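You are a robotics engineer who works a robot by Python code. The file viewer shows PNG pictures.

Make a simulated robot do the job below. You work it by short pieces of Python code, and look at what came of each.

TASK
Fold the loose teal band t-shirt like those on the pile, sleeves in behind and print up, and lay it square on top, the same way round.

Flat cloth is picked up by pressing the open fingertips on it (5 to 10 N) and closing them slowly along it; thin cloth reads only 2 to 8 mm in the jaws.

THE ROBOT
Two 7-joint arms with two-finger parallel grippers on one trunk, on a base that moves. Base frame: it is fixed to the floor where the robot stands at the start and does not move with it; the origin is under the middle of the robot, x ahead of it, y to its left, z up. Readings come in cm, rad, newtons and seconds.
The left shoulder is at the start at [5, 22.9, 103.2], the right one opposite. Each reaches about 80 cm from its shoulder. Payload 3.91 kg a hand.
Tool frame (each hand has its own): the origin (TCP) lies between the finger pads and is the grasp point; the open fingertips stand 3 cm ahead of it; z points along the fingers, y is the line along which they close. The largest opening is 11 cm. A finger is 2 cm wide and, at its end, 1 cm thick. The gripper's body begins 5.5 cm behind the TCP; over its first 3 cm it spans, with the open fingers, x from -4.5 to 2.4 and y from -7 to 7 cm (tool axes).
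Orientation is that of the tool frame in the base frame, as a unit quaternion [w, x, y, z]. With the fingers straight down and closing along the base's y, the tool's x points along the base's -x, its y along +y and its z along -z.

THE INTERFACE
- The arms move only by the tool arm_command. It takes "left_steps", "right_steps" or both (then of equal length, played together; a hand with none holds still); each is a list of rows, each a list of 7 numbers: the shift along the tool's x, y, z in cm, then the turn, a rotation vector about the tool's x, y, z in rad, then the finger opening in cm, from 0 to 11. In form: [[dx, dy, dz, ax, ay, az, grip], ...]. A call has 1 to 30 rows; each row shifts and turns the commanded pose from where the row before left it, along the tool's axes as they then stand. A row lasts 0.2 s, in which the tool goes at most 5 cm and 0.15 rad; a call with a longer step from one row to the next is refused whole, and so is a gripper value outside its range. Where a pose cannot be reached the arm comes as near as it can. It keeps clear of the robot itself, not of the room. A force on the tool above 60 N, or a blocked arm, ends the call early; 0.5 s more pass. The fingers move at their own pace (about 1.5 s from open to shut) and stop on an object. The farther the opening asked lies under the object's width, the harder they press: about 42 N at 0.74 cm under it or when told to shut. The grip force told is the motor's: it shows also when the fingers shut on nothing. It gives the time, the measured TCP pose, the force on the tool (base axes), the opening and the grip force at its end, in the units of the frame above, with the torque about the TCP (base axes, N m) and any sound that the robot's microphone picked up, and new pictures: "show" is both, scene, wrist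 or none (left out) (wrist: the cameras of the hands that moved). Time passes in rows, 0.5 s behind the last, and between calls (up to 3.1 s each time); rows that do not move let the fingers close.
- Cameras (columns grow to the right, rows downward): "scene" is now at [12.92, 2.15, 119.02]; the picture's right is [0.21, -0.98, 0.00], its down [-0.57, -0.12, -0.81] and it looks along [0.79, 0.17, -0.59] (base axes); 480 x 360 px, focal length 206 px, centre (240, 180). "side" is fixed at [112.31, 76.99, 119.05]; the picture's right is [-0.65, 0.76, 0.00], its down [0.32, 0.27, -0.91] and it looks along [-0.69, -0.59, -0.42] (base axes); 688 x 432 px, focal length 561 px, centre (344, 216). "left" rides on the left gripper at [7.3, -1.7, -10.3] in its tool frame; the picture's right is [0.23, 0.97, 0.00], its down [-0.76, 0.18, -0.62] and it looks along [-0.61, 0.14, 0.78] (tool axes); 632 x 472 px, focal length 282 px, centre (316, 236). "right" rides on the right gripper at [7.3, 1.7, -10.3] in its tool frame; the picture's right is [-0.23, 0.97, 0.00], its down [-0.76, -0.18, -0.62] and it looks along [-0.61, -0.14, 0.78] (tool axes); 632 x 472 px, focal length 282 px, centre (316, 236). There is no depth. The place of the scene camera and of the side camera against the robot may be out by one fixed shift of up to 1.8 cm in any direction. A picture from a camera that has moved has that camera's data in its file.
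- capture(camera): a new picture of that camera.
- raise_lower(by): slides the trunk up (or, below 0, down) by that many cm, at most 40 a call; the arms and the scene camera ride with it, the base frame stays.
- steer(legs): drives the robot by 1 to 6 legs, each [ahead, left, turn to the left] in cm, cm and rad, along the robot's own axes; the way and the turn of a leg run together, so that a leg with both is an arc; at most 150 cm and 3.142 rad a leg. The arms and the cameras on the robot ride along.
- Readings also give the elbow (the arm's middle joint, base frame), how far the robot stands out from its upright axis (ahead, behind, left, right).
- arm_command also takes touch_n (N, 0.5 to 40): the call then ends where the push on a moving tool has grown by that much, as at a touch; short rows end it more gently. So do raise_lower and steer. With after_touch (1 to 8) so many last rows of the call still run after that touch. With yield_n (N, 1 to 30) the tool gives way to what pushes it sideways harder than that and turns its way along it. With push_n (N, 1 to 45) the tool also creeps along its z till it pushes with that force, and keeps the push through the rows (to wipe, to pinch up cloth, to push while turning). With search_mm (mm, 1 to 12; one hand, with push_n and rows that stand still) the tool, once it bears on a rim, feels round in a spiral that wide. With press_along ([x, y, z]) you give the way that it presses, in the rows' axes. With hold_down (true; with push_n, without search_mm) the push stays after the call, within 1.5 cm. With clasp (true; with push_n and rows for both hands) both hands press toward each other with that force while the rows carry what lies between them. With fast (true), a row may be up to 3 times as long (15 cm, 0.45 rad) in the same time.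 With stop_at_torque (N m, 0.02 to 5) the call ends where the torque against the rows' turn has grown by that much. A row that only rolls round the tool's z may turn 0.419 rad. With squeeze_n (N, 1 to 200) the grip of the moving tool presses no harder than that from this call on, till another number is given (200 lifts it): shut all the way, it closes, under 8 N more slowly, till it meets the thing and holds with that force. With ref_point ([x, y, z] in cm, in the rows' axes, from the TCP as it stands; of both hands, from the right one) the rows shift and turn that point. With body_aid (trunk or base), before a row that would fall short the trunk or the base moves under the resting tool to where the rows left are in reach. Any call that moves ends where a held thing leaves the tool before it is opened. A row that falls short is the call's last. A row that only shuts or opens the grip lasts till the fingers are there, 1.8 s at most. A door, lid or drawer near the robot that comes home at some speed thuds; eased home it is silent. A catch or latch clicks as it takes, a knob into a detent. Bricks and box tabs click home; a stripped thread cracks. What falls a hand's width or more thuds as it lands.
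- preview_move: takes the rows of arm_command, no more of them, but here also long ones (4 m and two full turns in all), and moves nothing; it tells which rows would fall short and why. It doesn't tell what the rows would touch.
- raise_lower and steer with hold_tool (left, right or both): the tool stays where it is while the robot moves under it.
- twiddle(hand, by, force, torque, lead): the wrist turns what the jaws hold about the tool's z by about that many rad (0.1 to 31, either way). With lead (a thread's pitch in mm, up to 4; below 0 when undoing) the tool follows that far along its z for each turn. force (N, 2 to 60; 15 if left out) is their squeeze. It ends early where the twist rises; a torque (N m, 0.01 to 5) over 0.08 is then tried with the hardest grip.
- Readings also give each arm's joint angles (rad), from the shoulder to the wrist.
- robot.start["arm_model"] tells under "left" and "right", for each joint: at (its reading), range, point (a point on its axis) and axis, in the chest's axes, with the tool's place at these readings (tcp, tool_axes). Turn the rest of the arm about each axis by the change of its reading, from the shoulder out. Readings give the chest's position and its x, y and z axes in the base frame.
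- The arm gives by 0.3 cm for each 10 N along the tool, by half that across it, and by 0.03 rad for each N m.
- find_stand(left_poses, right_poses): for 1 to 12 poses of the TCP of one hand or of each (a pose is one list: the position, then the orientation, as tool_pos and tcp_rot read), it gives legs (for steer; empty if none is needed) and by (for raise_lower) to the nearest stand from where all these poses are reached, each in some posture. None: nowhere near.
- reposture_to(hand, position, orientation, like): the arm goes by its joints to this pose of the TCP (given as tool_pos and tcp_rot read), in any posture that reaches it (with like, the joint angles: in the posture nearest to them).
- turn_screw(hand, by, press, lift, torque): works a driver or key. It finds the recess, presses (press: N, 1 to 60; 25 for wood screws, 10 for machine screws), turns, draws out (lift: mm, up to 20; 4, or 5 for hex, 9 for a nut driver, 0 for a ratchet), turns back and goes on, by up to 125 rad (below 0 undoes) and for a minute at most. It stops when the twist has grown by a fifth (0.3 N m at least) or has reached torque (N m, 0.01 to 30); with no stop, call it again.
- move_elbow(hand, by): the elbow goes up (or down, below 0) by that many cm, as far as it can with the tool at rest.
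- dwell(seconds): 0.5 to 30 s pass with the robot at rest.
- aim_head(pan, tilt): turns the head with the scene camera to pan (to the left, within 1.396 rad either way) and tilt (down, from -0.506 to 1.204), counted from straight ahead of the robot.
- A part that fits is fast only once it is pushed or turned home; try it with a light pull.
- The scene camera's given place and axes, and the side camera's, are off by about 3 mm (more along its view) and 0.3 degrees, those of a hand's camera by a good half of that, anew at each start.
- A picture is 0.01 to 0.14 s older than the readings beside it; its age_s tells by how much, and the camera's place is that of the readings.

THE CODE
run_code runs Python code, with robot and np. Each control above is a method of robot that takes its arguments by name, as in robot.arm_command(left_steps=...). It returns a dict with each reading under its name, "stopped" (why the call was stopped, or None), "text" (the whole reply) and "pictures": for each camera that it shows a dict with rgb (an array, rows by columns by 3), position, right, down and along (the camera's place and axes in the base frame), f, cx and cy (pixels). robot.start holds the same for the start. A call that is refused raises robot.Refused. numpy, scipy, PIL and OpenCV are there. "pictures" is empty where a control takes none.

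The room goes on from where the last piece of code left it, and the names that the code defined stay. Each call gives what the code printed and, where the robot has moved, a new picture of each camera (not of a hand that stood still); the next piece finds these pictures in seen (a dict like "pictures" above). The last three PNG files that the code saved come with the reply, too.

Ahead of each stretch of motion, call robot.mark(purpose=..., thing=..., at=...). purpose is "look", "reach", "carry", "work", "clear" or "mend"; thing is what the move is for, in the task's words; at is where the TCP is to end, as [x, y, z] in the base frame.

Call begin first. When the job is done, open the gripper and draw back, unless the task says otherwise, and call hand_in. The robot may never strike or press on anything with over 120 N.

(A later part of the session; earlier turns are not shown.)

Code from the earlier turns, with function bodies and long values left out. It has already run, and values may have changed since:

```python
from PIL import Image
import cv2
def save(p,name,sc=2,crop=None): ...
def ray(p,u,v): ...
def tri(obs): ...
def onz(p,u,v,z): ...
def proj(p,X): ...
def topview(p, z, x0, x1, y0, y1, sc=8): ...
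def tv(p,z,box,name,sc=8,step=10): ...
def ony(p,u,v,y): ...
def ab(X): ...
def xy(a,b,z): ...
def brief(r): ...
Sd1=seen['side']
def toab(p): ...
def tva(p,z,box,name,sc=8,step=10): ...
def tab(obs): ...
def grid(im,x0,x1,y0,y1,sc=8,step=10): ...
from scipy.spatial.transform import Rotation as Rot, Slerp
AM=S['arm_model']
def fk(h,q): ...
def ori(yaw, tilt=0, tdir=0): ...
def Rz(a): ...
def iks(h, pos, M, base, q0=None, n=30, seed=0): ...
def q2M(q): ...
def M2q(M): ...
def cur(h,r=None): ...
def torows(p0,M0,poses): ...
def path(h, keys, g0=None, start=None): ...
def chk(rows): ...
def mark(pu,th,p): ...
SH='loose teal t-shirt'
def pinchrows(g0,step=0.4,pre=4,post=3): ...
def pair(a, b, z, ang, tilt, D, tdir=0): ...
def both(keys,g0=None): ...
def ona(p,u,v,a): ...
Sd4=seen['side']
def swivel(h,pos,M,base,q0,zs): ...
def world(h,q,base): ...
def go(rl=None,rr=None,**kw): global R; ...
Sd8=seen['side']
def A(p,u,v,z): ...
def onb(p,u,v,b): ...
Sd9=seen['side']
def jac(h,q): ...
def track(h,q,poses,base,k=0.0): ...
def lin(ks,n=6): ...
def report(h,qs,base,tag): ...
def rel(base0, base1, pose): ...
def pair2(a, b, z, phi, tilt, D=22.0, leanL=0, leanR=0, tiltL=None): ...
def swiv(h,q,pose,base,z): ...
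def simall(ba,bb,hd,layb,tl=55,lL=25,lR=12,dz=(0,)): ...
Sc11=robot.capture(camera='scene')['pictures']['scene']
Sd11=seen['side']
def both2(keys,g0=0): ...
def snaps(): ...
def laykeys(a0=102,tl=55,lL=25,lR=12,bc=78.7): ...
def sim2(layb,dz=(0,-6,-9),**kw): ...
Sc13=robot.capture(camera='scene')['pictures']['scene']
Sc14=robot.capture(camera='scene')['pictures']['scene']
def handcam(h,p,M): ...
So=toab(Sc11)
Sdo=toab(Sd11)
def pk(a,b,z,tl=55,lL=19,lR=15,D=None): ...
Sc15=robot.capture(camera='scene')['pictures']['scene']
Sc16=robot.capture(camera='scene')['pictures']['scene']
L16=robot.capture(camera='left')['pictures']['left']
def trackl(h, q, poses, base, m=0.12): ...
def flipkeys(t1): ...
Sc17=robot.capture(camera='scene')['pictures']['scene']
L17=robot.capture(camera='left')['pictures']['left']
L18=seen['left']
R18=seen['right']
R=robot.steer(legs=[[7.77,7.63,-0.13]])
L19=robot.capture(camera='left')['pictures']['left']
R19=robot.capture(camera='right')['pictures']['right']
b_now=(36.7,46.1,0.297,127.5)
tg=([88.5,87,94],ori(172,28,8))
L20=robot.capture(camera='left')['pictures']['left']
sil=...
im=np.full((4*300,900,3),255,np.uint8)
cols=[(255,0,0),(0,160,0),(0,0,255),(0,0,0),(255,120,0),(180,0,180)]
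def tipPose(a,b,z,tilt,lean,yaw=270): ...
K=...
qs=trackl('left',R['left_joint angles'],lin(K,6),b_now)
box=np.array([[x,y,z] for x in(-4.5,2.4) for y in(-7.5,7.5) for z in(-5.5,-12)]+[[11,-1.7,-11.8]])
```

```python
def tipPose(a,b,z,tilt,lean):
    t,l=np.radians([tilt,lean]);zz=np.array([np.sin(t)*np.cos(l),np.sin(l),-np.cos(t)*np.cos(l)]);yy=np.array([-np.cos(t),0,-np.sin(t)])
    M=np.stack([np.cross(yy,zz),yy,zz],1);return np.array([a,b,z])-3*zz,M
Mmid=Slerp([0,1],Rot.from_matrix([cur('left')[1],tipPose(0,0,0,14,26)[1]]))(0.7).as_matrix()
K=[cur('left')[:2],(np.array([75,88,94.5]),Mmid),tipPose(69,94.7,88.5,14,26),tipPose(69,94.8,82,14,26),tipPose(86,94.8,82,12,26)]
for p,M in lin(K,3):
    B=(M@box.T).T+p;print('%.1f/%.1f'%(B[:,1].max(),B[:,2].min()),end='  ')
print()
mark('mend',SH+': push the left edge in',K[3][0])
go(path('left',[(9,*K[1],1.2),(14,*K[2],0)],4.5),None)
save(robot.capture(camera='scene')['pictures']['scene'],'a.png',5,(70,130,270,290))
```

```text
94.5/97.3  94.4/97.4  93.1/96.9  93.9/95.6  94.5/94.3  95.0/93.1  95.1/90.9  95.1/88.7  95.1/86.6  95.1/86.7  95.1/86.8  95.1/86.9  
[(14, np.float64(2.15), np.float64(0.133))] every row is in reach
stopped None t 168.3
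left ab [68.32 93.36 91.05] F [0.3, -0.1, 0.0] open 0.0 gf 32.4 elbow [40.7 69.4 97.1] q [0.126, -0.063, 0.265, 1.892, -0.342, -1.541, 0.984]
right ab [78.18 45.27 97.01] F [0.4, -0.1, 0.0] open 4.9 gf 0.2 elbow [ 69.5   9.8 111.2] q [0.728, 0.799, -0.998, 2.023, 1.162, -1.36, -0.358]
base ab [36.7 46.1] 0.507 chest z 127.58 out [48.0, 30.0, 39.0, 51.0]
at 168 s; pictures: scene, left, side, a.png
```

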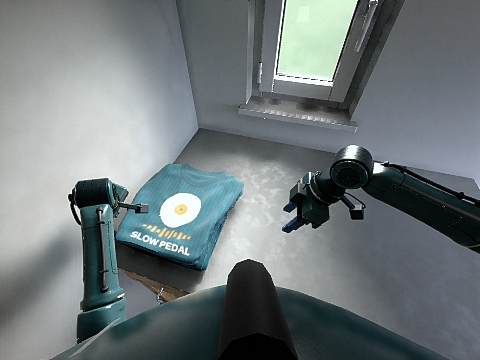

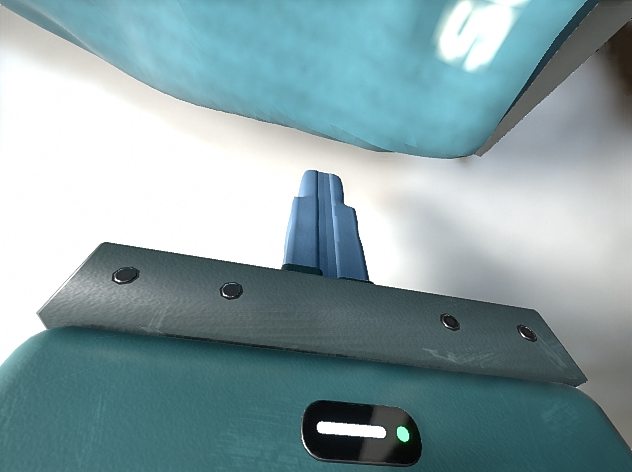

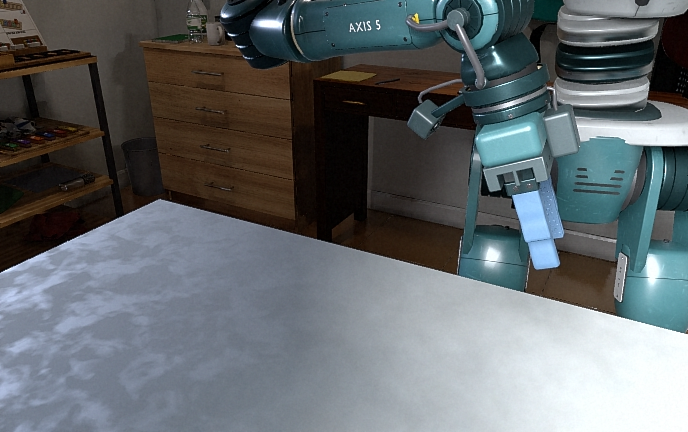

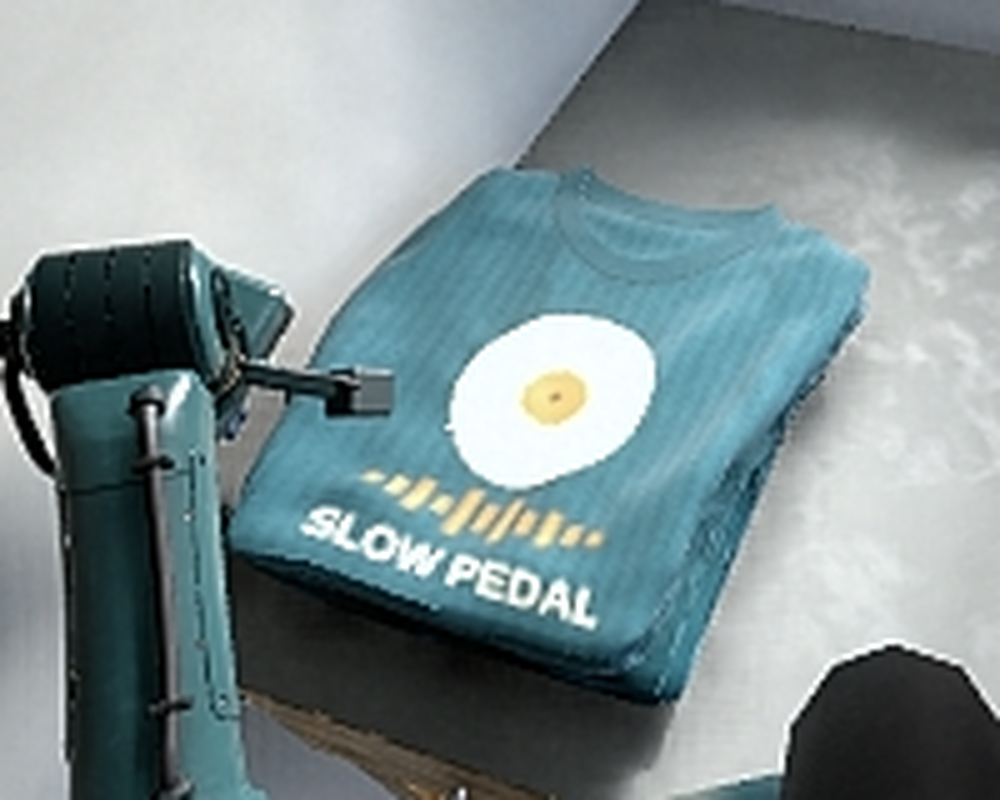

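```python
L21=seen['left']
print([A(L21,*uv,84.5)[:2].tolist() for uv in[(460,157),(390,152),(320,137),(240,115),(165,95),(100,55)]])
go(path('left',[(5,*tipPose(70,94.8,82.2,14,26),0),(17,*tipPose(85.5,94.8,82,12,26),0)],0),None,touch_n=5)
save(robot.capture(camera='scene')['pictures']['scene'],'a.png',5,(70,130,270,290))
```

```text
[[62.6, 92.3], [65.9, 93.8], [70.1, 94.9], [75.3, 95.9], [80.7, 97.0], [84.8, 96.0]]
[(17, np.float64(2.02), np.float64(0.003))] every row is in reach
stopped None t 177.6
left ab [84.9  93.51 84.7 ] F [-1.7, 0.8, 1.1] open 0.0 gf 32.5 elbow [ 53.6  73.6 103.3] q [0.611, -0.051, 0.164, 0.972, -0.497, -1.218, 1.285]
right ab [78.16 45.27 97.02] F [0.4, 0.1, 0.2] open 4.9 gf 0.0 elbow [ 69.5   9.8 111.2] q [0.728, 0.799, -0.997, 2.025, 1.164, -1.361, -0.358]
base ab [36.7 46.1] 0.507 chest z 127.53 out [64.0, 30.0, 34.0, 51.0]
at 178 s; pictures: scene, left, side, a.png
```

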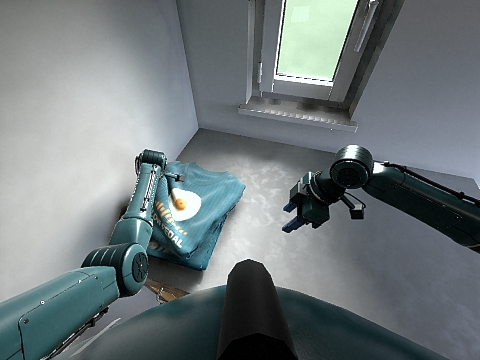

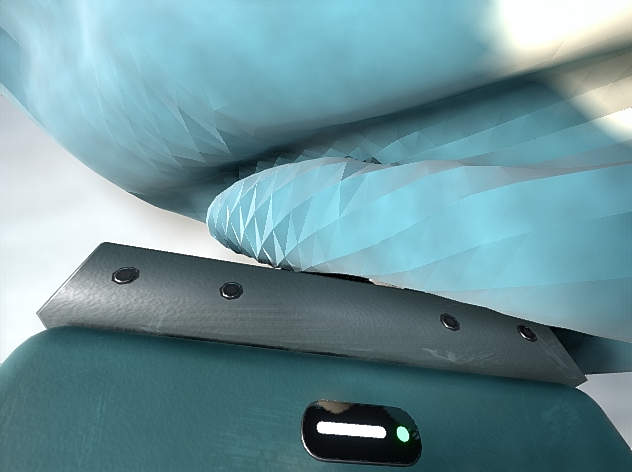

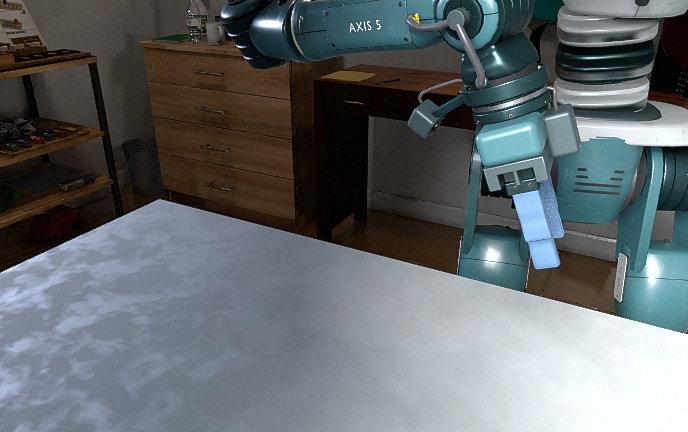

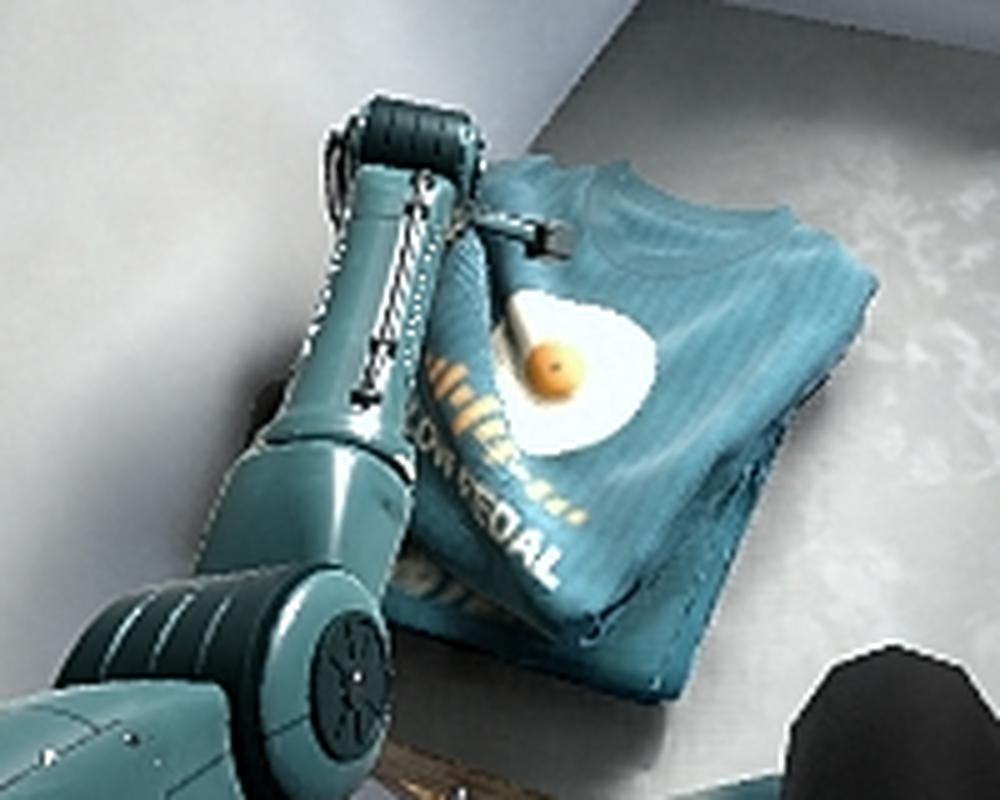

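```python
mark('mend',SH+': draw the rucked corner back',tipPose(70,94.8,82.2,14,26)[0])
go(path('left',[(16,*tipPose(70,94.8,82.1,14,26),0)],0),None)
save(robot.capture(camera='scene')['pictures']['scene'],'a.png',5,(70,130,270,290))
```

```text
[(16, np.float64(0.97), np.float64(0.002))] every row is in reach
stopped None t 181.4
left ab [69.37 93.47 84.68] F [0.1, 0.6, -0.1] open 0.0 gf 32.3 elbow [39.8 69.8 96.9] q [0.101, -0.042, 0.246, 1.698, -0.33, -1.353, 1.08]
right ab [78.17 45.27 97.02] F [0.4, 0.1, 0.1] open 4.9 gf 0.0 elbow [ 69.5   9.8 111.2] q [0.728, 0.799, -0.997, 2.025, 1.164, -1.361, -0.358]
base ab [36.7 46.1] 0.507 chest z 127.54 out [49.0, 30.0, 39.0, 51.0]
at 181 s; pictures: scene, left, side, a.png
```

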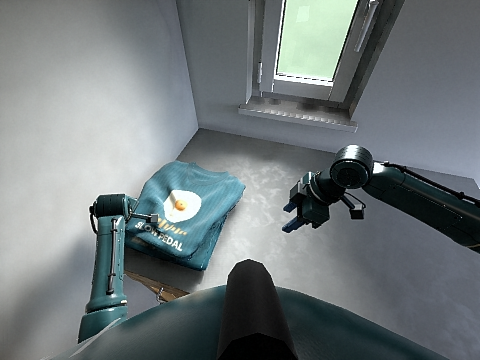

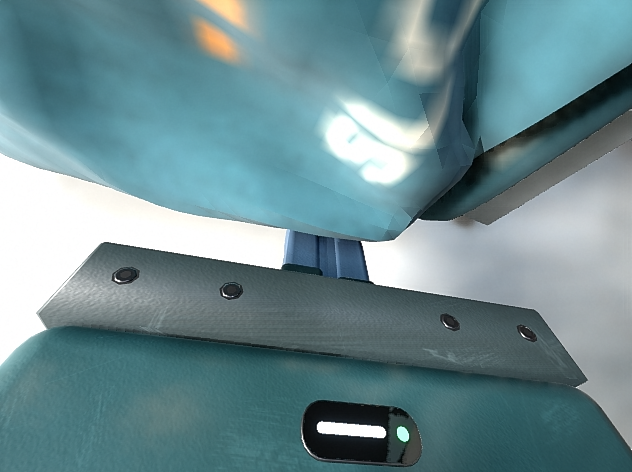

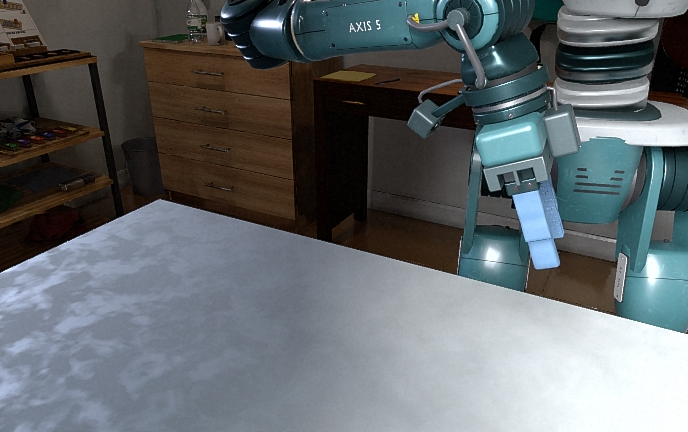

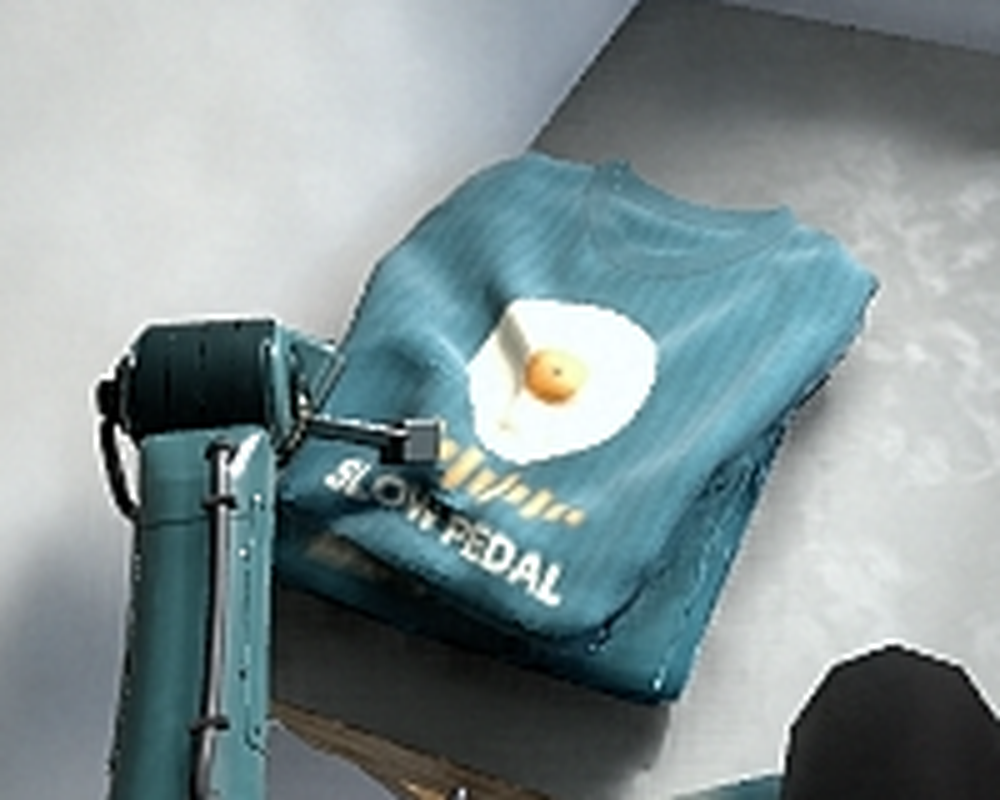

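```python
import inspect
pics={}
for c in ['scene','left','right']:
    pics[c]=robot.capture(camera=c)['pictures'][c]
save(pics['scene'],'s.png',2)
save(pics['left'],'l.png',1.5)
tva(pics['scene'],84.5,(55,110,55,100),'a.png',16,5)
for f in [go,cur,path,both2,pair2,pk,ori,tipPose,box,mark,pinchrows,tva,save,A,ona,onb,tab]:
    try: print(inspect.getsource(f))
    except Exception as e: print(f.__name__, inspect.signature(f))
```

```text
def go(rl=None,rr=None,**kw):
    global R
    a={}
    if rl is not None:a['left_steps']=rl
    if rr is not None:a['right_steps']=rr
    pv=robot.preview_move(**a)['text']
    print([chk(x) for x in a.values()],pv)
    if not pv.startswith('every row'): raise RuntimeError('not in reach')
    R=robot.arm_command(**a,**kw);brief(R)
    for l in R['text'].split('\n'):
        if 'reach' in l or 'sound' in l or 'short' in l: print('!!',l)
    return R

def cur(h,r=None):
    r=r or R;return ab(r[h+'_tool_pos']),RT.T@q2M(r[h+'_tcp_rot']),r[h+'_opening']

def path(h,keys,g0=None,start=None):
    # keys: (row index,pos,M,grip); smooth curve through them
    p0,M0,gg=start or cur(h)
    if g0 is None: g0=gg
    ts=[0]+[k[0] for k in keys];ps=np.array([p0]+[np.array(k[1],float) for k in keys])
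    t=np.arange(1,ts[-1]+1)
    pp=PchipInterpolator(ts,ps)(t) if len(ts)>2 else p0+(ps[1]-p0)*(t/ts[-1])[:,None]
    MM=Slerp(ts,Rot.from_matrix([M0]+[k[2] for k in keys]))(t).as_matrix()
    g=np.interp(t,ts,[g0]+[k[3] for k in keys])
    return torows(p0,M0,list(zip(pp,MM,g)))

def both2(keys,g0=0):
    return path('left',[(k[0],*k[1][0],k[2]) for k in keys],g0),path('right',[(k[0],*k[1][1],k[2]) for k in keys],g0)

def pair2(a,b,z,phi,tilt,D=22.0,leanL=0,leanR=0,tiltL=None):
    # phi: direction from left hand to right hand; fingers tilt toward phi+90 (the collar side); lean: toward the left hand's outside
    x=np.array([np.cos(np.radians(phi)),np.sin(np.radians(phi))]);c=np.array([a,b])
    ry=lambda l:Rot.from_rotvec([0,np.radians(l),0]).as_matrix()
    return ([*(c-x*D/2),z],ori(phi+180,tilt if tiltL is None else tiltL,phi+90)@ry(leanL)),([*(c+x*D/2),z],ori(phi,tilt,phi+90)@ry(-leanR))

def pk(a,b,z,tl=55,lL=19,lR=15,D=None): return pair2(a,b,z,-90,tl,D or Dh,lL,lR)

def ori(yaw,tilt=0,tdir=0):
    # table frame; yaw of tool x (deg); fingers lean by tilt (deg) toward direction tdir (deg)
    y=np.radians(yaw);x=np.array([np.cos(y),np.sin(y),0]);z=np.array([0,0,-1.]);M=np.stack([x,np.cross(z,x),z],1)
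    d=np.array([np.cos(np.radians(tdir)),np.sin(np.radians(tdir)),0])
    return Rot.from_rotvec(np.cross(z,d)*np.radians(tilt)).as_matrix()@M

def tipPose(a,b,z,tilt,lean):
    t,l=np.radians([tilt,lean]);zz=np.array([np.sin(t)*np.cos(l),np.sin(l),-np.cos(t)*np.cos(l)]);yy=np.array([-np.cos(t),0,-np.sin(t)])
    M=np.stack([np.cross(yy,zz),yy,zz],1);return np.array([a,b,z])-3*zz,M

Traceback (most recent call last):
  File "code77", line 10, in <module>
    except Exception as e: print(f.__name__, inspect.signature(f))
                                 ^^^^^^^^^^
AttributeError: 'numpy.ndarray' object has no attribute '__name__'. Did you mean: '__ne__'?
at 181 s; pictures: s.png, l.png, a.png
```

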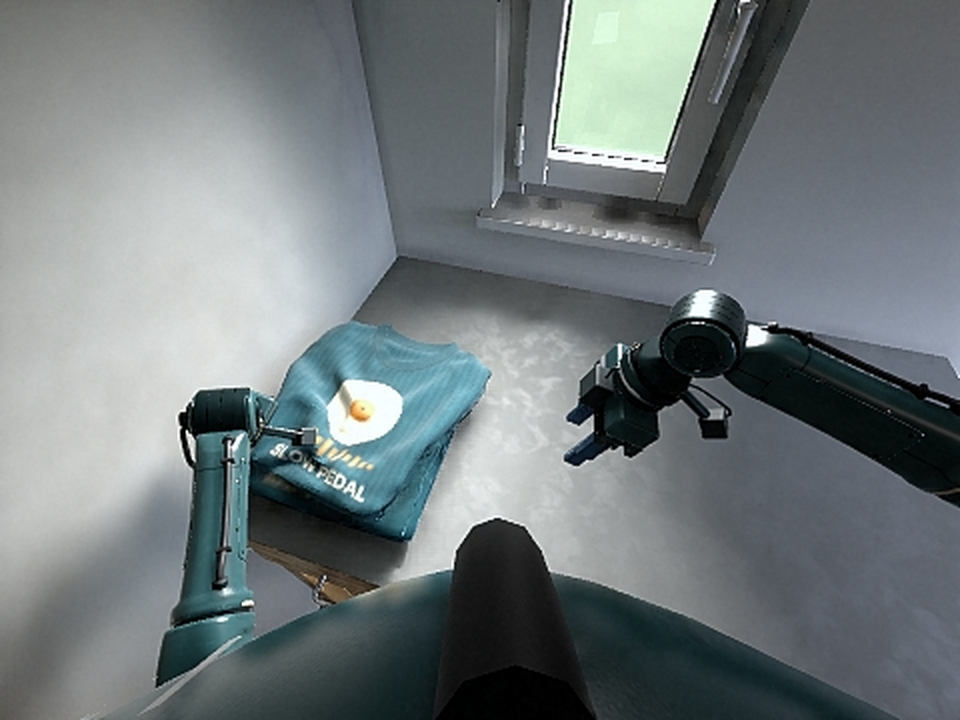

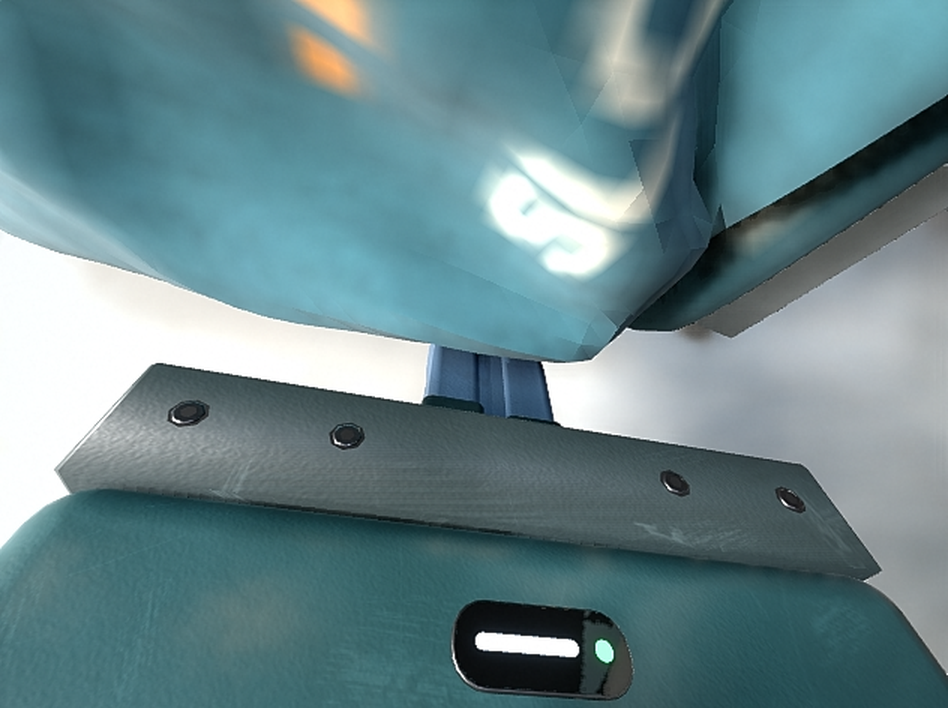

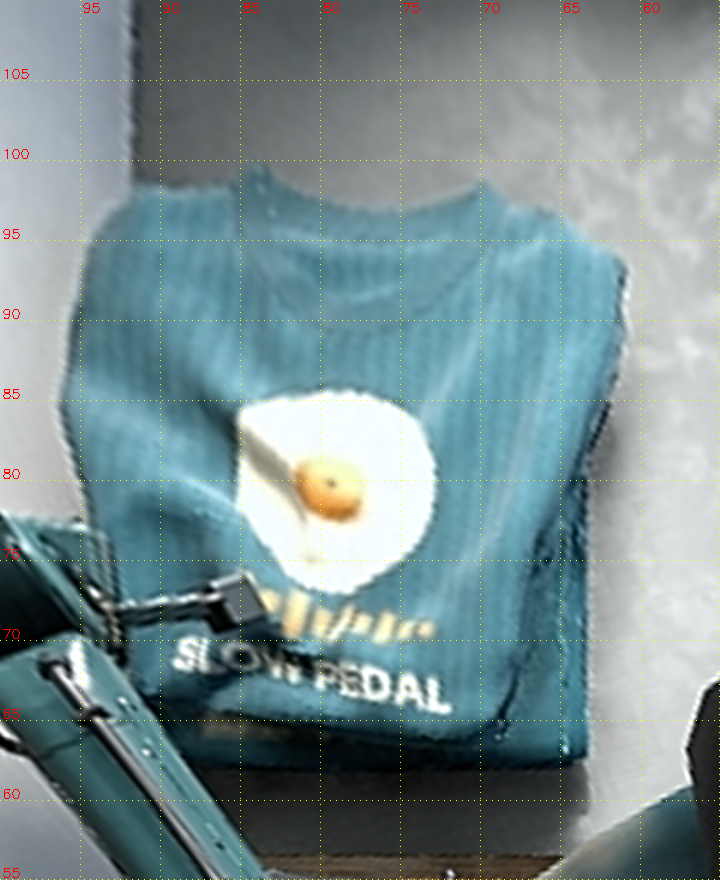

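```python
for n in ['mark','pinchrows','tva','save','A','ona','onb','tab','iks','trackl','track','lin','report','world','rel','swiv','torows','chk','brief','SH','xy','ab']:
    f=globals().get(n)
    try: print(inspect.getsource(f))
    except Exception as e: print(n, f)
print(box)
save(pics['right'],'r.png',1.5)
save(pics['scene'],'s2.png',6,(110,150,260,285))
print(R['text'])
```

```text
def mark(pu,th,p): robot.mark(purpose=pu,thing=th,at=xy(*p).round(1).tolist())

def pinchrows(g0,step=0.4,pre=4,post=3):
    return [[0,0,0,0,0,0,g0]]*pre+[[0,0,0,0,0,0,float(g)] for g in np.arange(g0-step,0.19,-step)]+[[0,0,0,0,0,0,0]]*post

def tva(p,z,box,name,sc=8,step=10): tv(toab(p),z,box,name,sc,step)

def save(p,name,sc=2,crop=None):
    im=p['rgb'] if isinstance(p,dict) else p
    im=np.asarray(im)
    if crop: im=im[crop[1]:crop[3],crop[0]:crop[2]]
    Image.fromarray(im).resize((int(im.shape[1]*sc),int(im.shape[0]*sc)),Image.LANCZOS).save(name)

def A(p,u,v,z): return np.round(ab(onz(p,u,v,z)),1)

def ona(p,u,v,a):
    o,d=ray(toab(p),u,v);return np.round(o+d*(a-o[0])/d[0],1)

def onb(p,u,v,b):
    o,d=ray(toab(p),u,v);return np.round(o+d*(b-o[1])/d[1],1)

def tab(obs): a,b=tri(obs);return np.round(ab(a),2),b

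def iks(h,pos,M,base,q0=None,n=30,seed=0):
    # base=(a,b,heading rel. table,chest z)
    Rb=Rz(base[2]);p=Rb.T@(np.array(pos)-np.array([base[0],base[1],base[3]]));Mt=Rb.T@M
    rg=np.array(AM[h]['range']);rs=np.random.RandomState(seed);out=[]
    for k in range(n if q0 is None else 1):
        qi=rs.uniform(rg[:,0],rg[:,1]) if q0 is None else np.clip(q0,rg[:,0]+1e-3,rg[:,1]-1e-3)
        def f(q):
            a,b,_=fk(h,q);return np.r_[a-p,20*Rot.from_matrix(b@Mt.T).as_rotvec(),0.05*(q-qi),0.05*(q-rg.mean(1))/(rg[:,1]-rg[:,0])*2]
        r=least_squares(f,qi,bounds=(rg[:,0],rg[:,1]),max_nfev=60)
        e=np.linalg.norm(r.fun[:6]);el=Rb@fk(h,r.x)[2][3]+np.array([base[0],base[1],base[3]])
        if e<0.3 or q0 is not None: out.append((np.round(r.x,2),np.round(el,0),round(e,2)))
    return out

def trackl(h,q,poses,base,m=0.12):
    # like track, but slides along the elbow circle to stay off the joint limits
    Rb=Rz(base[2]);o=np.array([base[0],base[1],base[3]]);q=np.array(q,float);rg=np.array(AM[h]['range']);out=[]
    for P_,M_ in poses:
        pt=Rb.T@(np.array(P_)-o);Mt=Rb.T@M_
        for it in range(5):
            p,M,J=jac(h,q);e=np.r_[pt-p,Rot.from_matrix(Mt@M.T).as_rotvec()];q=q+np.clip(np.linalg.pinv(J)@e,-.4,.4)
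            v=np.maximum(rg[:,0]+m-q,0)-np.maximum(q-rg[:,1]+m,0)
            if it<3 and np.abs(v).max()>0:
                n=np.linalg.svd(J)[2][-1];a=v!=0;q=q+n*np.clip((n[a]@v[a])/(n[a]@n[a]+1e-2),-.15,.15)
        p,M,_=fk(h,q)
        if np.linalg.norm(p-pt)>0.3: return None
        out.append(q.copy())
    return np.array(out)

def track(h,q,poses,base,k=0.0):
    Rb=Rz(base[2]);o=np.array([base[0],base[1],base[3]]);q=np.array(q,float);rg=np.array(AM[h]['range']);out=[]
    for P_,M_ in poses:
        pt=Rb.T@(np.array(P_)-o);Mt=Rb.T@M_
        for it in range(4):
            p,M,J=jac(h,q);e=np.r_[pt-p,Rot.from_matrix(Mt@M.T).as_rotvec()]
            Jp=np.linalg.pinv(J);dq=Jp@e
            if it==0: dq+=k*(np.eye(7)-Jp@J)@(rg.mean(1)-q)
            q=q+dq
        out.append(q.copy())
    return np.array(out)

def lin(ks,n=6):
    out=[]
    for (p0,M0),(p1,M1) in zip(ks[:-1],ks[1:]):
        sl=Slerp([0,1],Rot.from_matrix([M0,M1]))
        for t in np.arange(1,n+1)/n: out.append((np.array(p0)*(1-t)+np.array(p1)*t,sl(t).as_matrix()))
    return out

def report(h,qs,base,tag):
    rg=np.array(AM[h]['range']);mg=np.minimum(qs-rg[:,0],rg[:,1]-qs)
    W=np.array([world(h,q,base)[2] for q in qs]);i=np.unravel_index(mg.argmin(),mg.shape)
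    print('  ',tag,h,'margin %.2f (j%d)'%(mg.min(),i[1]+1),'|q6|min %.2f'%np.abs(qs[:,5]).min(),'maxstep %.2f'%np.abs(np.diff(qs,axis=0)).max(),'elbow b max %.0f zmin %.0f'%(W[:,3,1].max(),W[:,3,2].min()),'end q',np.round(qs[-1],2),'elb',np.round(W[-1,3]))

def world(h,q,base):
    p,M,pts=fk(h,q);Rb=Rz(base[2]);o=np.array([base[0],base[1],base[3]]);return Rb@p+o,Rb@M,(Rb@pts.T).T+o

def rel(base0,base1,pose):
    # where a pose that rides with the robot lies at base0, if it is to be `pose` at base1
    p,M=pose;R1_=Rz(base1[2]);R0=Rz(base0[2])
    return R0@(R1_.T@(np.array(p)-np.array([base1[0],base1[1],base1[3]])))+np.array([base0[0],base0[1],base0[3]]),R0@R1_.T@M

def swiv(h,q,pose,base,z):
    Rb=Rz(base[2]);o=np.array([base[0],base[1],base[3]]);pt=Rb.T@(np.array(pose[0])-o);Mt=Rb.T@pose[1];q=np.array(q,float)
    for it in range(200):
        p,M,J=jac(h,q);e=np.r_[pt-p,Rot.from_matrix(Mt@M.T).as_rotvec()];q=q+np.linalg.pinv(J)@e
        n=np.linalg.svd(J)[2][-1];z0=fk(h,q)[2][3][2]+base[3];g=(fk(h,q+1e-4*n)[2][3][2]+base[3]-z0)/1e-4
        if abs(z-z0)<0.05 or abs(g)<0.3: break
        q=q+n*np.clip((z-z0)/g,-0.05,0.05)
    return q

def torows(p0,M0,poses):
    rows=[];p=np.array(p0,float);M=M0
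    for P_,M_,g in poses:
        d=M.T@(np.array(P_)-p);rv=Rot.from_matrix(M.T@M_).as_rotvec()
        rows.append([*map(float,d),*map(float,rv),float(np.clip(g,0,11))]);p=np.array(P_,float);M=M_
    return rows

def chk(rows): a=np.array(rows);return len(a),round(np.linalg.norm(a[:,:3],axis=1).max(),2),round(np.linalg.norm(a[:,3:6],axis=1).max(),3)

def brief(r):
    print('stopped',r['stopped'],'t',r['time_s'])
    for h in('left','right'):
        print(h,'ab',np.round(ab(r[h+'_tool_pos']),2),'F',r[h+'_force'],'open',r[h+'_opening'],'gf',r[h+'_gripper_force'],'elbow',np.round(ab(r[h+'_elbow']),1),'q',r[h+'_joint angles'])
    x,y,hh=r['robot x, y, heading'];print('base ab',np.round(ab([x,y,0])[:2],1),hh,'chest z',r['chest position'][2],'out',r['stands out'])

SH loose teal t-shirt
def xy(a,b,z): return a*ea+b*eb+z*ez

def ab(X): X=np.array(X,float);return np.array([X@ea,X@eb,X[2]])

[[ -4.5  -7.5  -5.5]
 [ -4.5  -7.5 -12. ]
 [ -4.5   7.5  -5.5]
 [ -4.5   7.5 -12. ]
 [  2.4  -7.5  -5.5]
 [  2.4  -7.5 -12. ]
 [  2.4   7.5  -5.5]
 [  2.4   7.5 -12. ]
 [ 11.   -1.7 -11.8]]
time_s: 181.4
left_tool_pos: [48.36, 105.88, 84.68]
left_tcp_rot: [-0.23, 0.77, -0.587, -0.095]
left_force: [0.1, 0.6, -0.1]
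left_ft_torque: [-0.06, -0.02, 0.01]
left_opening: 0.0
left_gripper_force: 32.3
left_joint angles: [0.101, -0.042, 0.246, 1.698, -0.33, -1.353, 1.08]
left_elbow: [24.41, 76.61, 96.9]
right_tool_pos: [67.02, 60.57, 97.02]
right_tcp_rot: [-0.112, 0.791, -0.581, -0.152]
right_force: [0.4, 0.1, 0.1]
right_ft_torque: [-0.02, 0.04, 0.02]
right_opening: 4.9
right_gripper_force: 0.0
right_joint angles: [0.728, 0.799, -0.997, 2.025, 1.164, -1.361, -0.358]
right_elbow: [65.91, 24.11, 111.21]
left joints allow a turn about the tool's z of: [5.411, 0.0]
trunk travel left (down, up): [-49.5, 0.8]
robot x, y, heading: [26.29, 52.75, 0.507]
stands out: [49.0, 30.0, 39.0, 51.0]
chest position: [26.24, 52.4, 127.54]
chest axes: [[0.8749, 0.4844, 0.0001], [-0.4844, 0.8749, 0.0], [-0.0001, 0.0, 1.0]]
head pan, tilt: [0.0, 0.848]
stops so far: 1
at 181 s; pictures: r.png, s2.png
```

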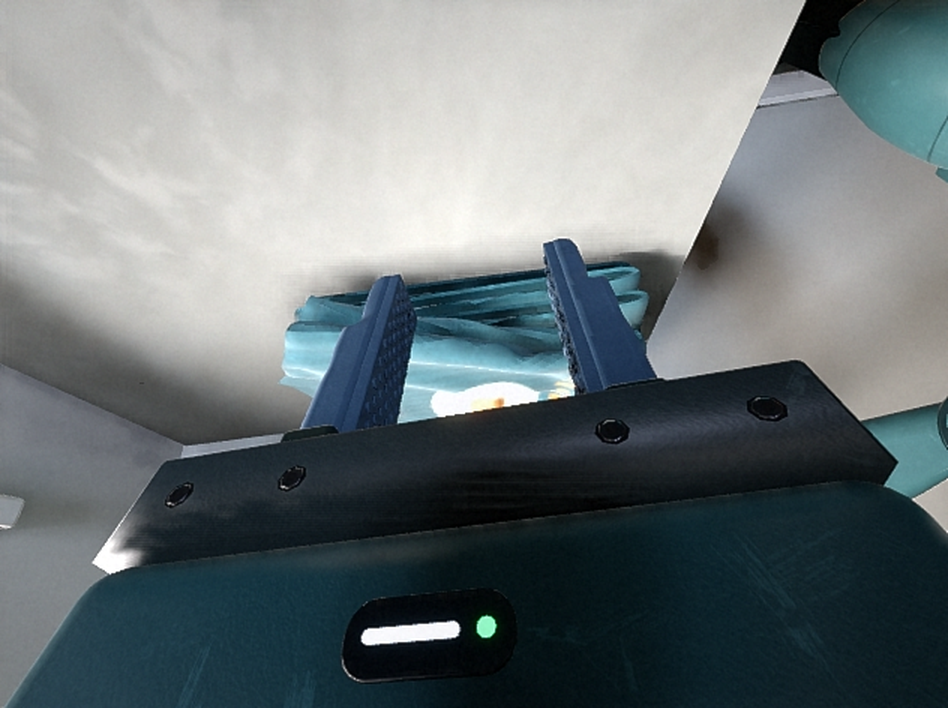

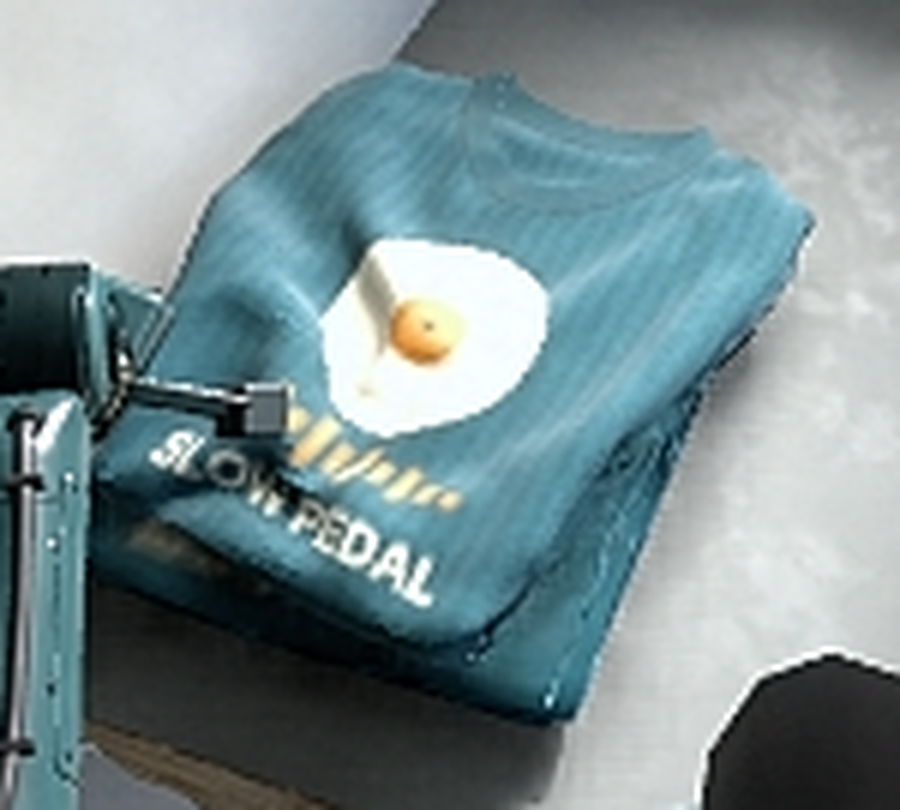

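```python
print(AM['left']['range'],AM['right']['range'])
P,M=tipPose(66.5,94.8,82.1,14,26)
mark('mend',SH,P)
rl=path('left',[(4,P,M,0)],0)
go(rl,None,touch_n=8,show='both')
p=R['pictures']
save(p['left'],'l.png',1.5);save(p['scene'],'s2.png',6,(110,150,260,285));tva(p['scene'],84.5,(55,110,55,100),'a.png',16,5)
```

```text
[[-1.15192, 2.96706], [-0.40143, 2.56563], [-2.56563, 2.56563], [0.03491, 2.51327], [-2.86234, 2.86234], [-2.00713, 2.00713], [-3.00197, 3.00197]] [[-1.15192, 2.96706], [-0.40143, 2.56563], [-2.56563, 2.56563], [0.03491, 2.51327], [-2.86234, 2.86234], [-2.00713, 2.00713], [-3.00197, 3.00197]]
[(4, np.float64(0.88), np.float64(0.002))] every row is in reach
stopped None t 183.3
left ab [65.87 93.52 84.72] F [0.6, 0.1, -0.3] open 0.0 gf 32.4 elbow [36.9 69.  96.5] q [0.003, -0.042, 0.272, 1.805, -0.3, -1.356, 1.049]
right ab [78.18 45.27 97.01] F [0.3, 0.1, 0.1] open 4.9 gf 0.0 elbow [ 69.5   9.8 111.2] q [0.728, 0.799, -0.997, 2.025, 1.164, -1.361, -0.358]
base ab [36.7 46.1] 0.507 chest z 127.54 out [45.0, 30.0, 40.0, 51.0]
at 183 s; pictures: scene, left, side, l.png, s2.png, a.png
```

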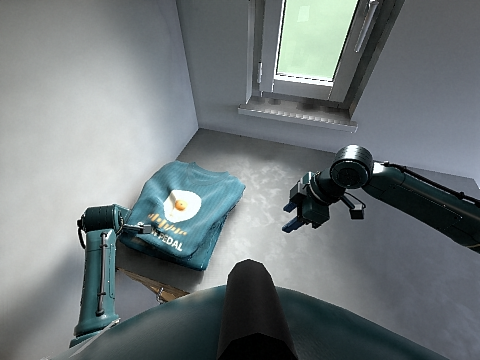

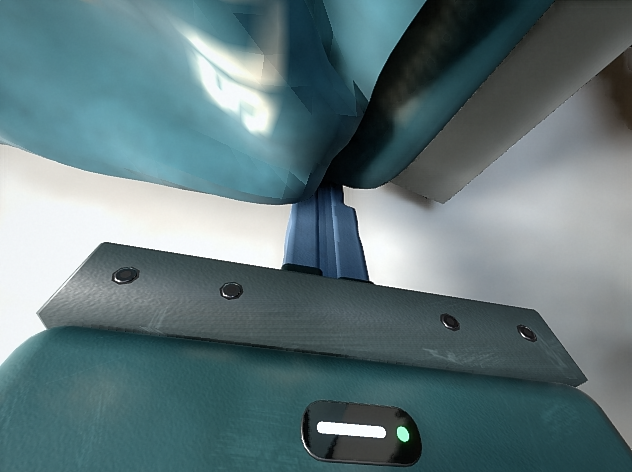

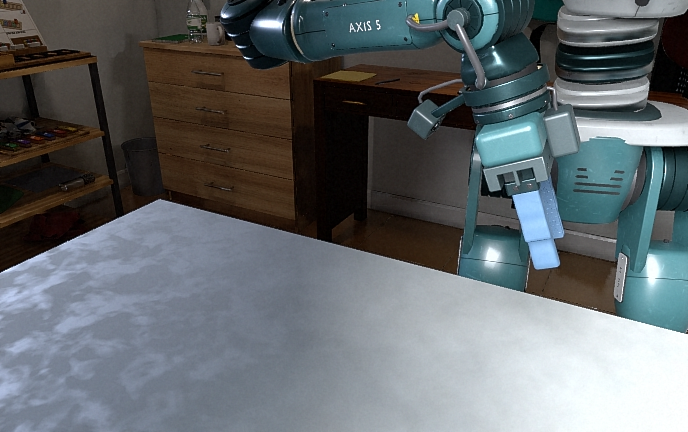

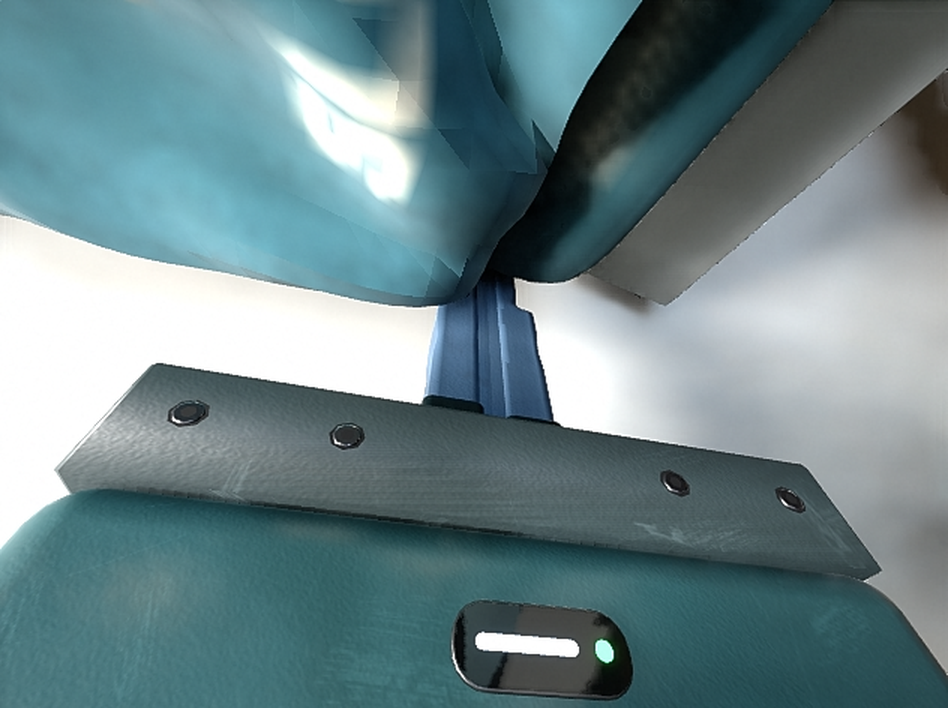

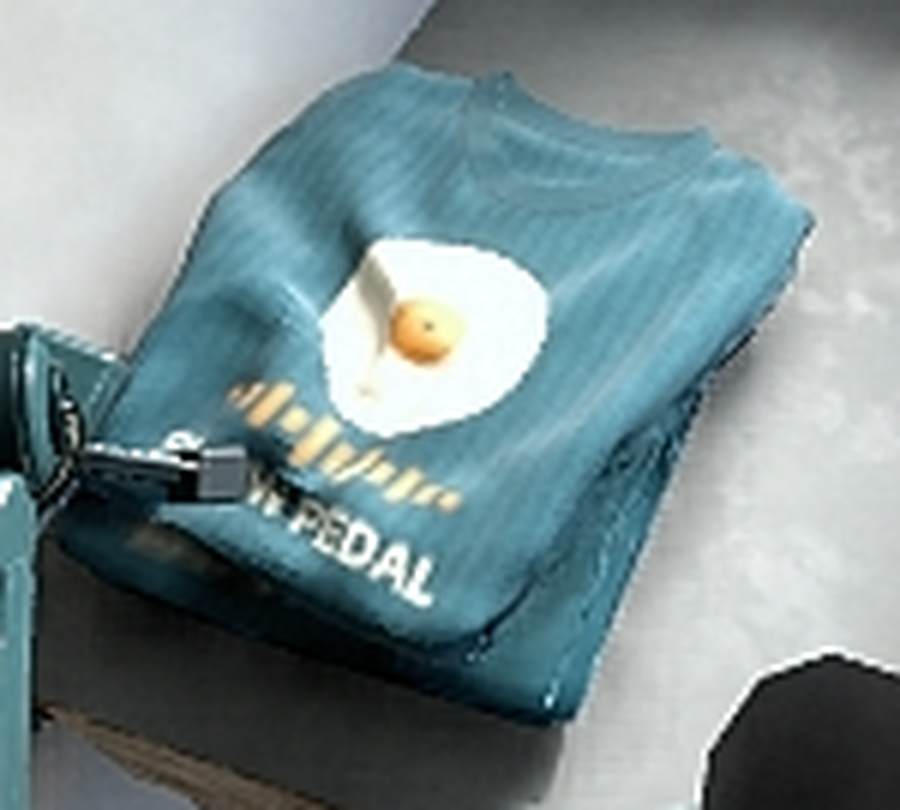

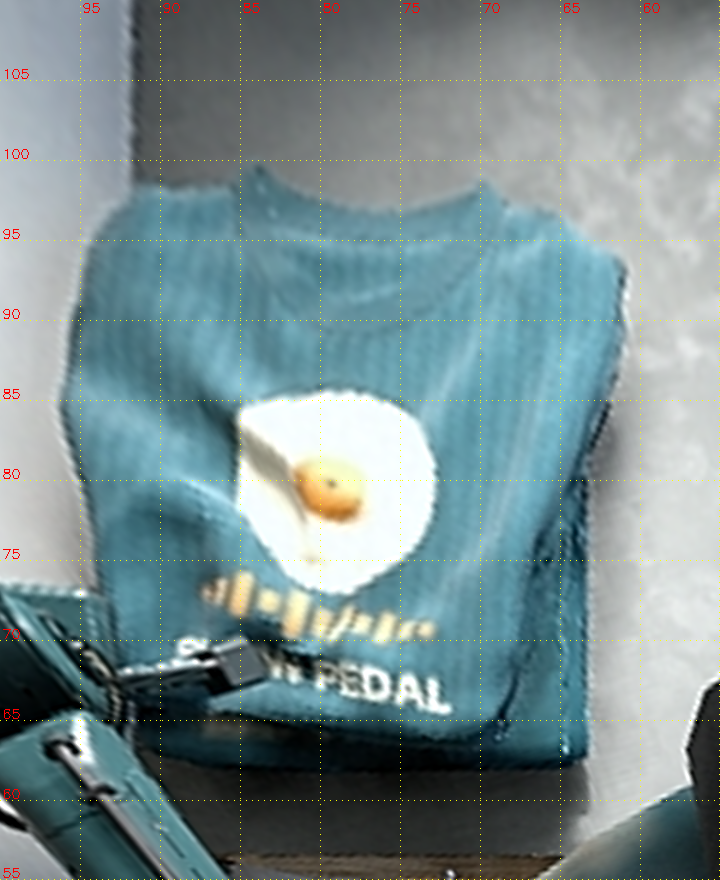

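```python
import os,glob
out=[]
for k,v in list(globals().items()):
    if isinstance(v,dict):
        if 'rgb' in v: out.append((k,'pic',np.round(ab(v['position']),0).tolist(),v['rgb'].shape))
        elif 'pictures' in v and isinstance(v['pictures'],dict): out.append((k,'reply',v.get('time_s'),list(v['pictures'])))
        elif any(isinstance(x,dict) and 'rgb' in x for x in v.values()): out.append((k,'pics',list(v)))
for o in out: print(o)
print(os.getcwd(),sorted([(round(os.path.getmtime(f)),f) for f in glob.glob('*.png')]))
for h in('left','right'):
    print({k:np.round(v,1).tolist() if k!='range' else 0 for k,v in AM[h].items()})
```

```text
('seen', 'pics', ['scene', 'right', 'left', 'side'])
('S', 'reply', 0.0, ['scene', 'right', 'left', 'side'])
('p', 'pics', ['scene', 'left'])
('sd', 'pic', [126.0, 52.0, 119.0], (432, 688, 3))
('L', 'pic', [37.0, 30.0, 112.0], (472, 632, 3))
('R', 'reply', 183.3, ['scene', 'left'])
('P1', 'pic', [48.0, 22.0, 119.0], (360, 480, 3))
('P2', 'pic', [45.0, 27.0, 119.0], (360, 480, 3))
('L1', 'pic', [65.0, 56.0, 112.0], (472, 632, 3))
('R1', 'pic', [70.0, 18.0, 116.0], (472, 632, 3))
('Sc1', 'pic', [45.0, 27.0, 119.0], (360, 480, 3))
('Sd1', 'pic', [126.0, 52.0, 119.0], (432, 688, 3))
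('R2', 'pic', [72.0, -19.0, 102.0], (472, 632, 3))
('L3', 'pic', [78.0, 57.0, 93.0], (472, 632, 3))
('R3', 'pic', [72.0, -19.0, 93.0], (472, 632, 3))
('Sc3', 'pic', [47.0, 19.0, 117.0], (360, 480, 3))
('Sc', 'pic', [47.0, 19.0, 129.0], (360, 480, 3))
('Sc4', 'pic', [47.0, 19.0, 129.0], (360, 480, 3))
('Sd4', 'pic', [126.0, 52.0, 119.0], (432, 688, 3))
('Sc5', 'pic', [52.0, 19.0, 129.0], (360, 480, 3))
('L5', 'pic', [89.0, 57.0, 97.0], (472, 632, 3))
('R5', 'pic', [89.0, -19.0, 96.0], (472, 632, 3))
('L6', 'pic', [88.0, 57.0, 104.0], (472, 632, 3))
('R7', 'pic', [88.0, -19.0, 91.0], (472, 632, 3))
('L7', 'pic', [88.0, 57.0, 91.0], (472, 632, 3))
('Sd8', 'pic', [126.0, 52.0, 119.0], (432, 688, 3))
('L8', 'pic', [66.0, 57.0, 115.0], (472, 632, 3))
('R8', 'pic', [66.0, -19.0, 115.0], (472, 632, 3))
('Sc8', 'pic', [52.0, 19.0, 129.0], (360, 480, 3))
('R9', 'pic', [57.0, -19.0, 117.0], (472, 632, 3))
('Sd9', 'pic', [126.0, 52.0, 119.0], (432, 688, 3))
('Sc10', 'pic', [44.0, 19.0, 129.0], (360, 480, 3))
('Sc11', 'pic', [47.0, 28.0, 141.0], (360, 480, 3))
('L11', 'pic', [92.0, 71.0, 106.0], (472, 632, 3))
('R11', 'pic', [91.0, -15.0, 106.0], (472, 632, 3))
('Sd11', 'pic', [126.0, 52.0, 119.0], (432, 688, 3))
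('L12', 'pic', [57.0, 17.0, 95.0], (472, 632, 3))
('R12', 'pic', [92.0, 17.0, 95.0], (472, 632, 3))
('Sc13', 'pic', [47.0, 28.0, 141.0], (360, 480, 3))
('R13', 'pic', [95.0, 23.0, 124.0], (472, 632, 3))
('L13', 'pic', [103.0, 56.0, 126.0], (472, 632, 3))
('Sc14', 'pic', [46.0, 47.0, 141.0], (360, 480, 3))
('R14', 'pic', [94.0, 58.0, 123.0], (472, 632, 3))
('L14', 'pic', [91.0, 91.0, 126.0], (472, 632, 3))
('So', 'pic', [52.0, 18.0, 141.0], (360, 480, 3))
('Sdo', 'pic', [134.0, 25.0, 119.0], (432, 688, 3))
('Sc15', 'pic', [46.0, 47.0, 141.0], (360, 480, 3))
('Sc16', 'pic', [46.0, 47.0, 141.0], (360, 480, 3))
('R16', 'pic', [56.0, 57.0, 89.0], (472, 632, 3))
('L16', 'pic', [53.0, 92.0, 92.0], (472, 632, 3))
('Sc17', 'pic', [46.0, 47.0, 141.0], (360, 480, 3))
('R17', 'pic', [53.0, 56.0, 94.0], (472, 632, 3))
('L17', 'pic', [50.0, 91.0, 97.0], (472, 632, 3))
('L18', 'pic', [80.0, 62.0, 104.0], (472, 632, 3))
('R18', 'pic', [76.0, 33.0, 104.0], (472, 632, 3))
('L19', 'pic', [82.0, 64.0, 104.0], (472, 632, 3))
('R19', 'pic', [77.0, 35.0, 104.0], (472, 632, 3))
('L20', 'pic', [77.0, 86.0, 100.0], (472, 632, 3))
('Sc20', 'pic', [48.0, 49.0, 141.0], (360, 480, 3))
('L21', 'pic', [68.0, 82.0, 97.0], (472, 632, 3))
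('pics', 'pics', ['scene', 'left', 'right'])
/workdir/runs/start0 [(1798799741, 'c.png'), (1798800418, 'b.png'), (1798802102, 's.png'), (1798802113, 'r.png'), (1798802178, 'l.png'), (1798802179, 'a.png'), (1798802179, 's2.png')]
Traceback (most recent call last):
  File "code80", line 11, in <module>
    print({k:np.round(v,1).tolist() if k!='range' else 0 for k,v in AM[h].items()})
             ~~~~~~~~^^^^^
numpy._core._exceptions._UFuncOutputCastingError: Cannot cast ufunc 'multiply' output from dtype('float64') to dtype('bool') with casting rule 'same_kind'
at 183 s; pictures: none, as the robot has not moved
```

```python
def mont(ims,name,cols=2,w=640):
    ts=[]
    for im in ims:
        im=im['rgb'] if isinstance(im,dict) else im
        I=Image.fromarray(np.asarray(im));ts.append(I.resize((w,int(w*0.75)),Image.LANCZOS))
    rows=(len(ts)+cols-1)//cols;O=Image.new('RGB',(w*cols,int(w*0.75)*rows))
    for i,t in enumerate(ts): O.paste(t,((i%cols)*w,(i//cols)*int(w*0.75)))
    O.save(name)
mont([Sd1,Sd4,Sd8,Sd9,Sd11,Sc11],'m1.png')
mont([Sc13,Sdo,So,Sc14,Sc15,Sc16],'m2.png')
mont([L18,R18,L19,R19,L20,L21],'m3.png')
```

```text
at 183 s; pictures: m1.png, m2.png, m3.png
```

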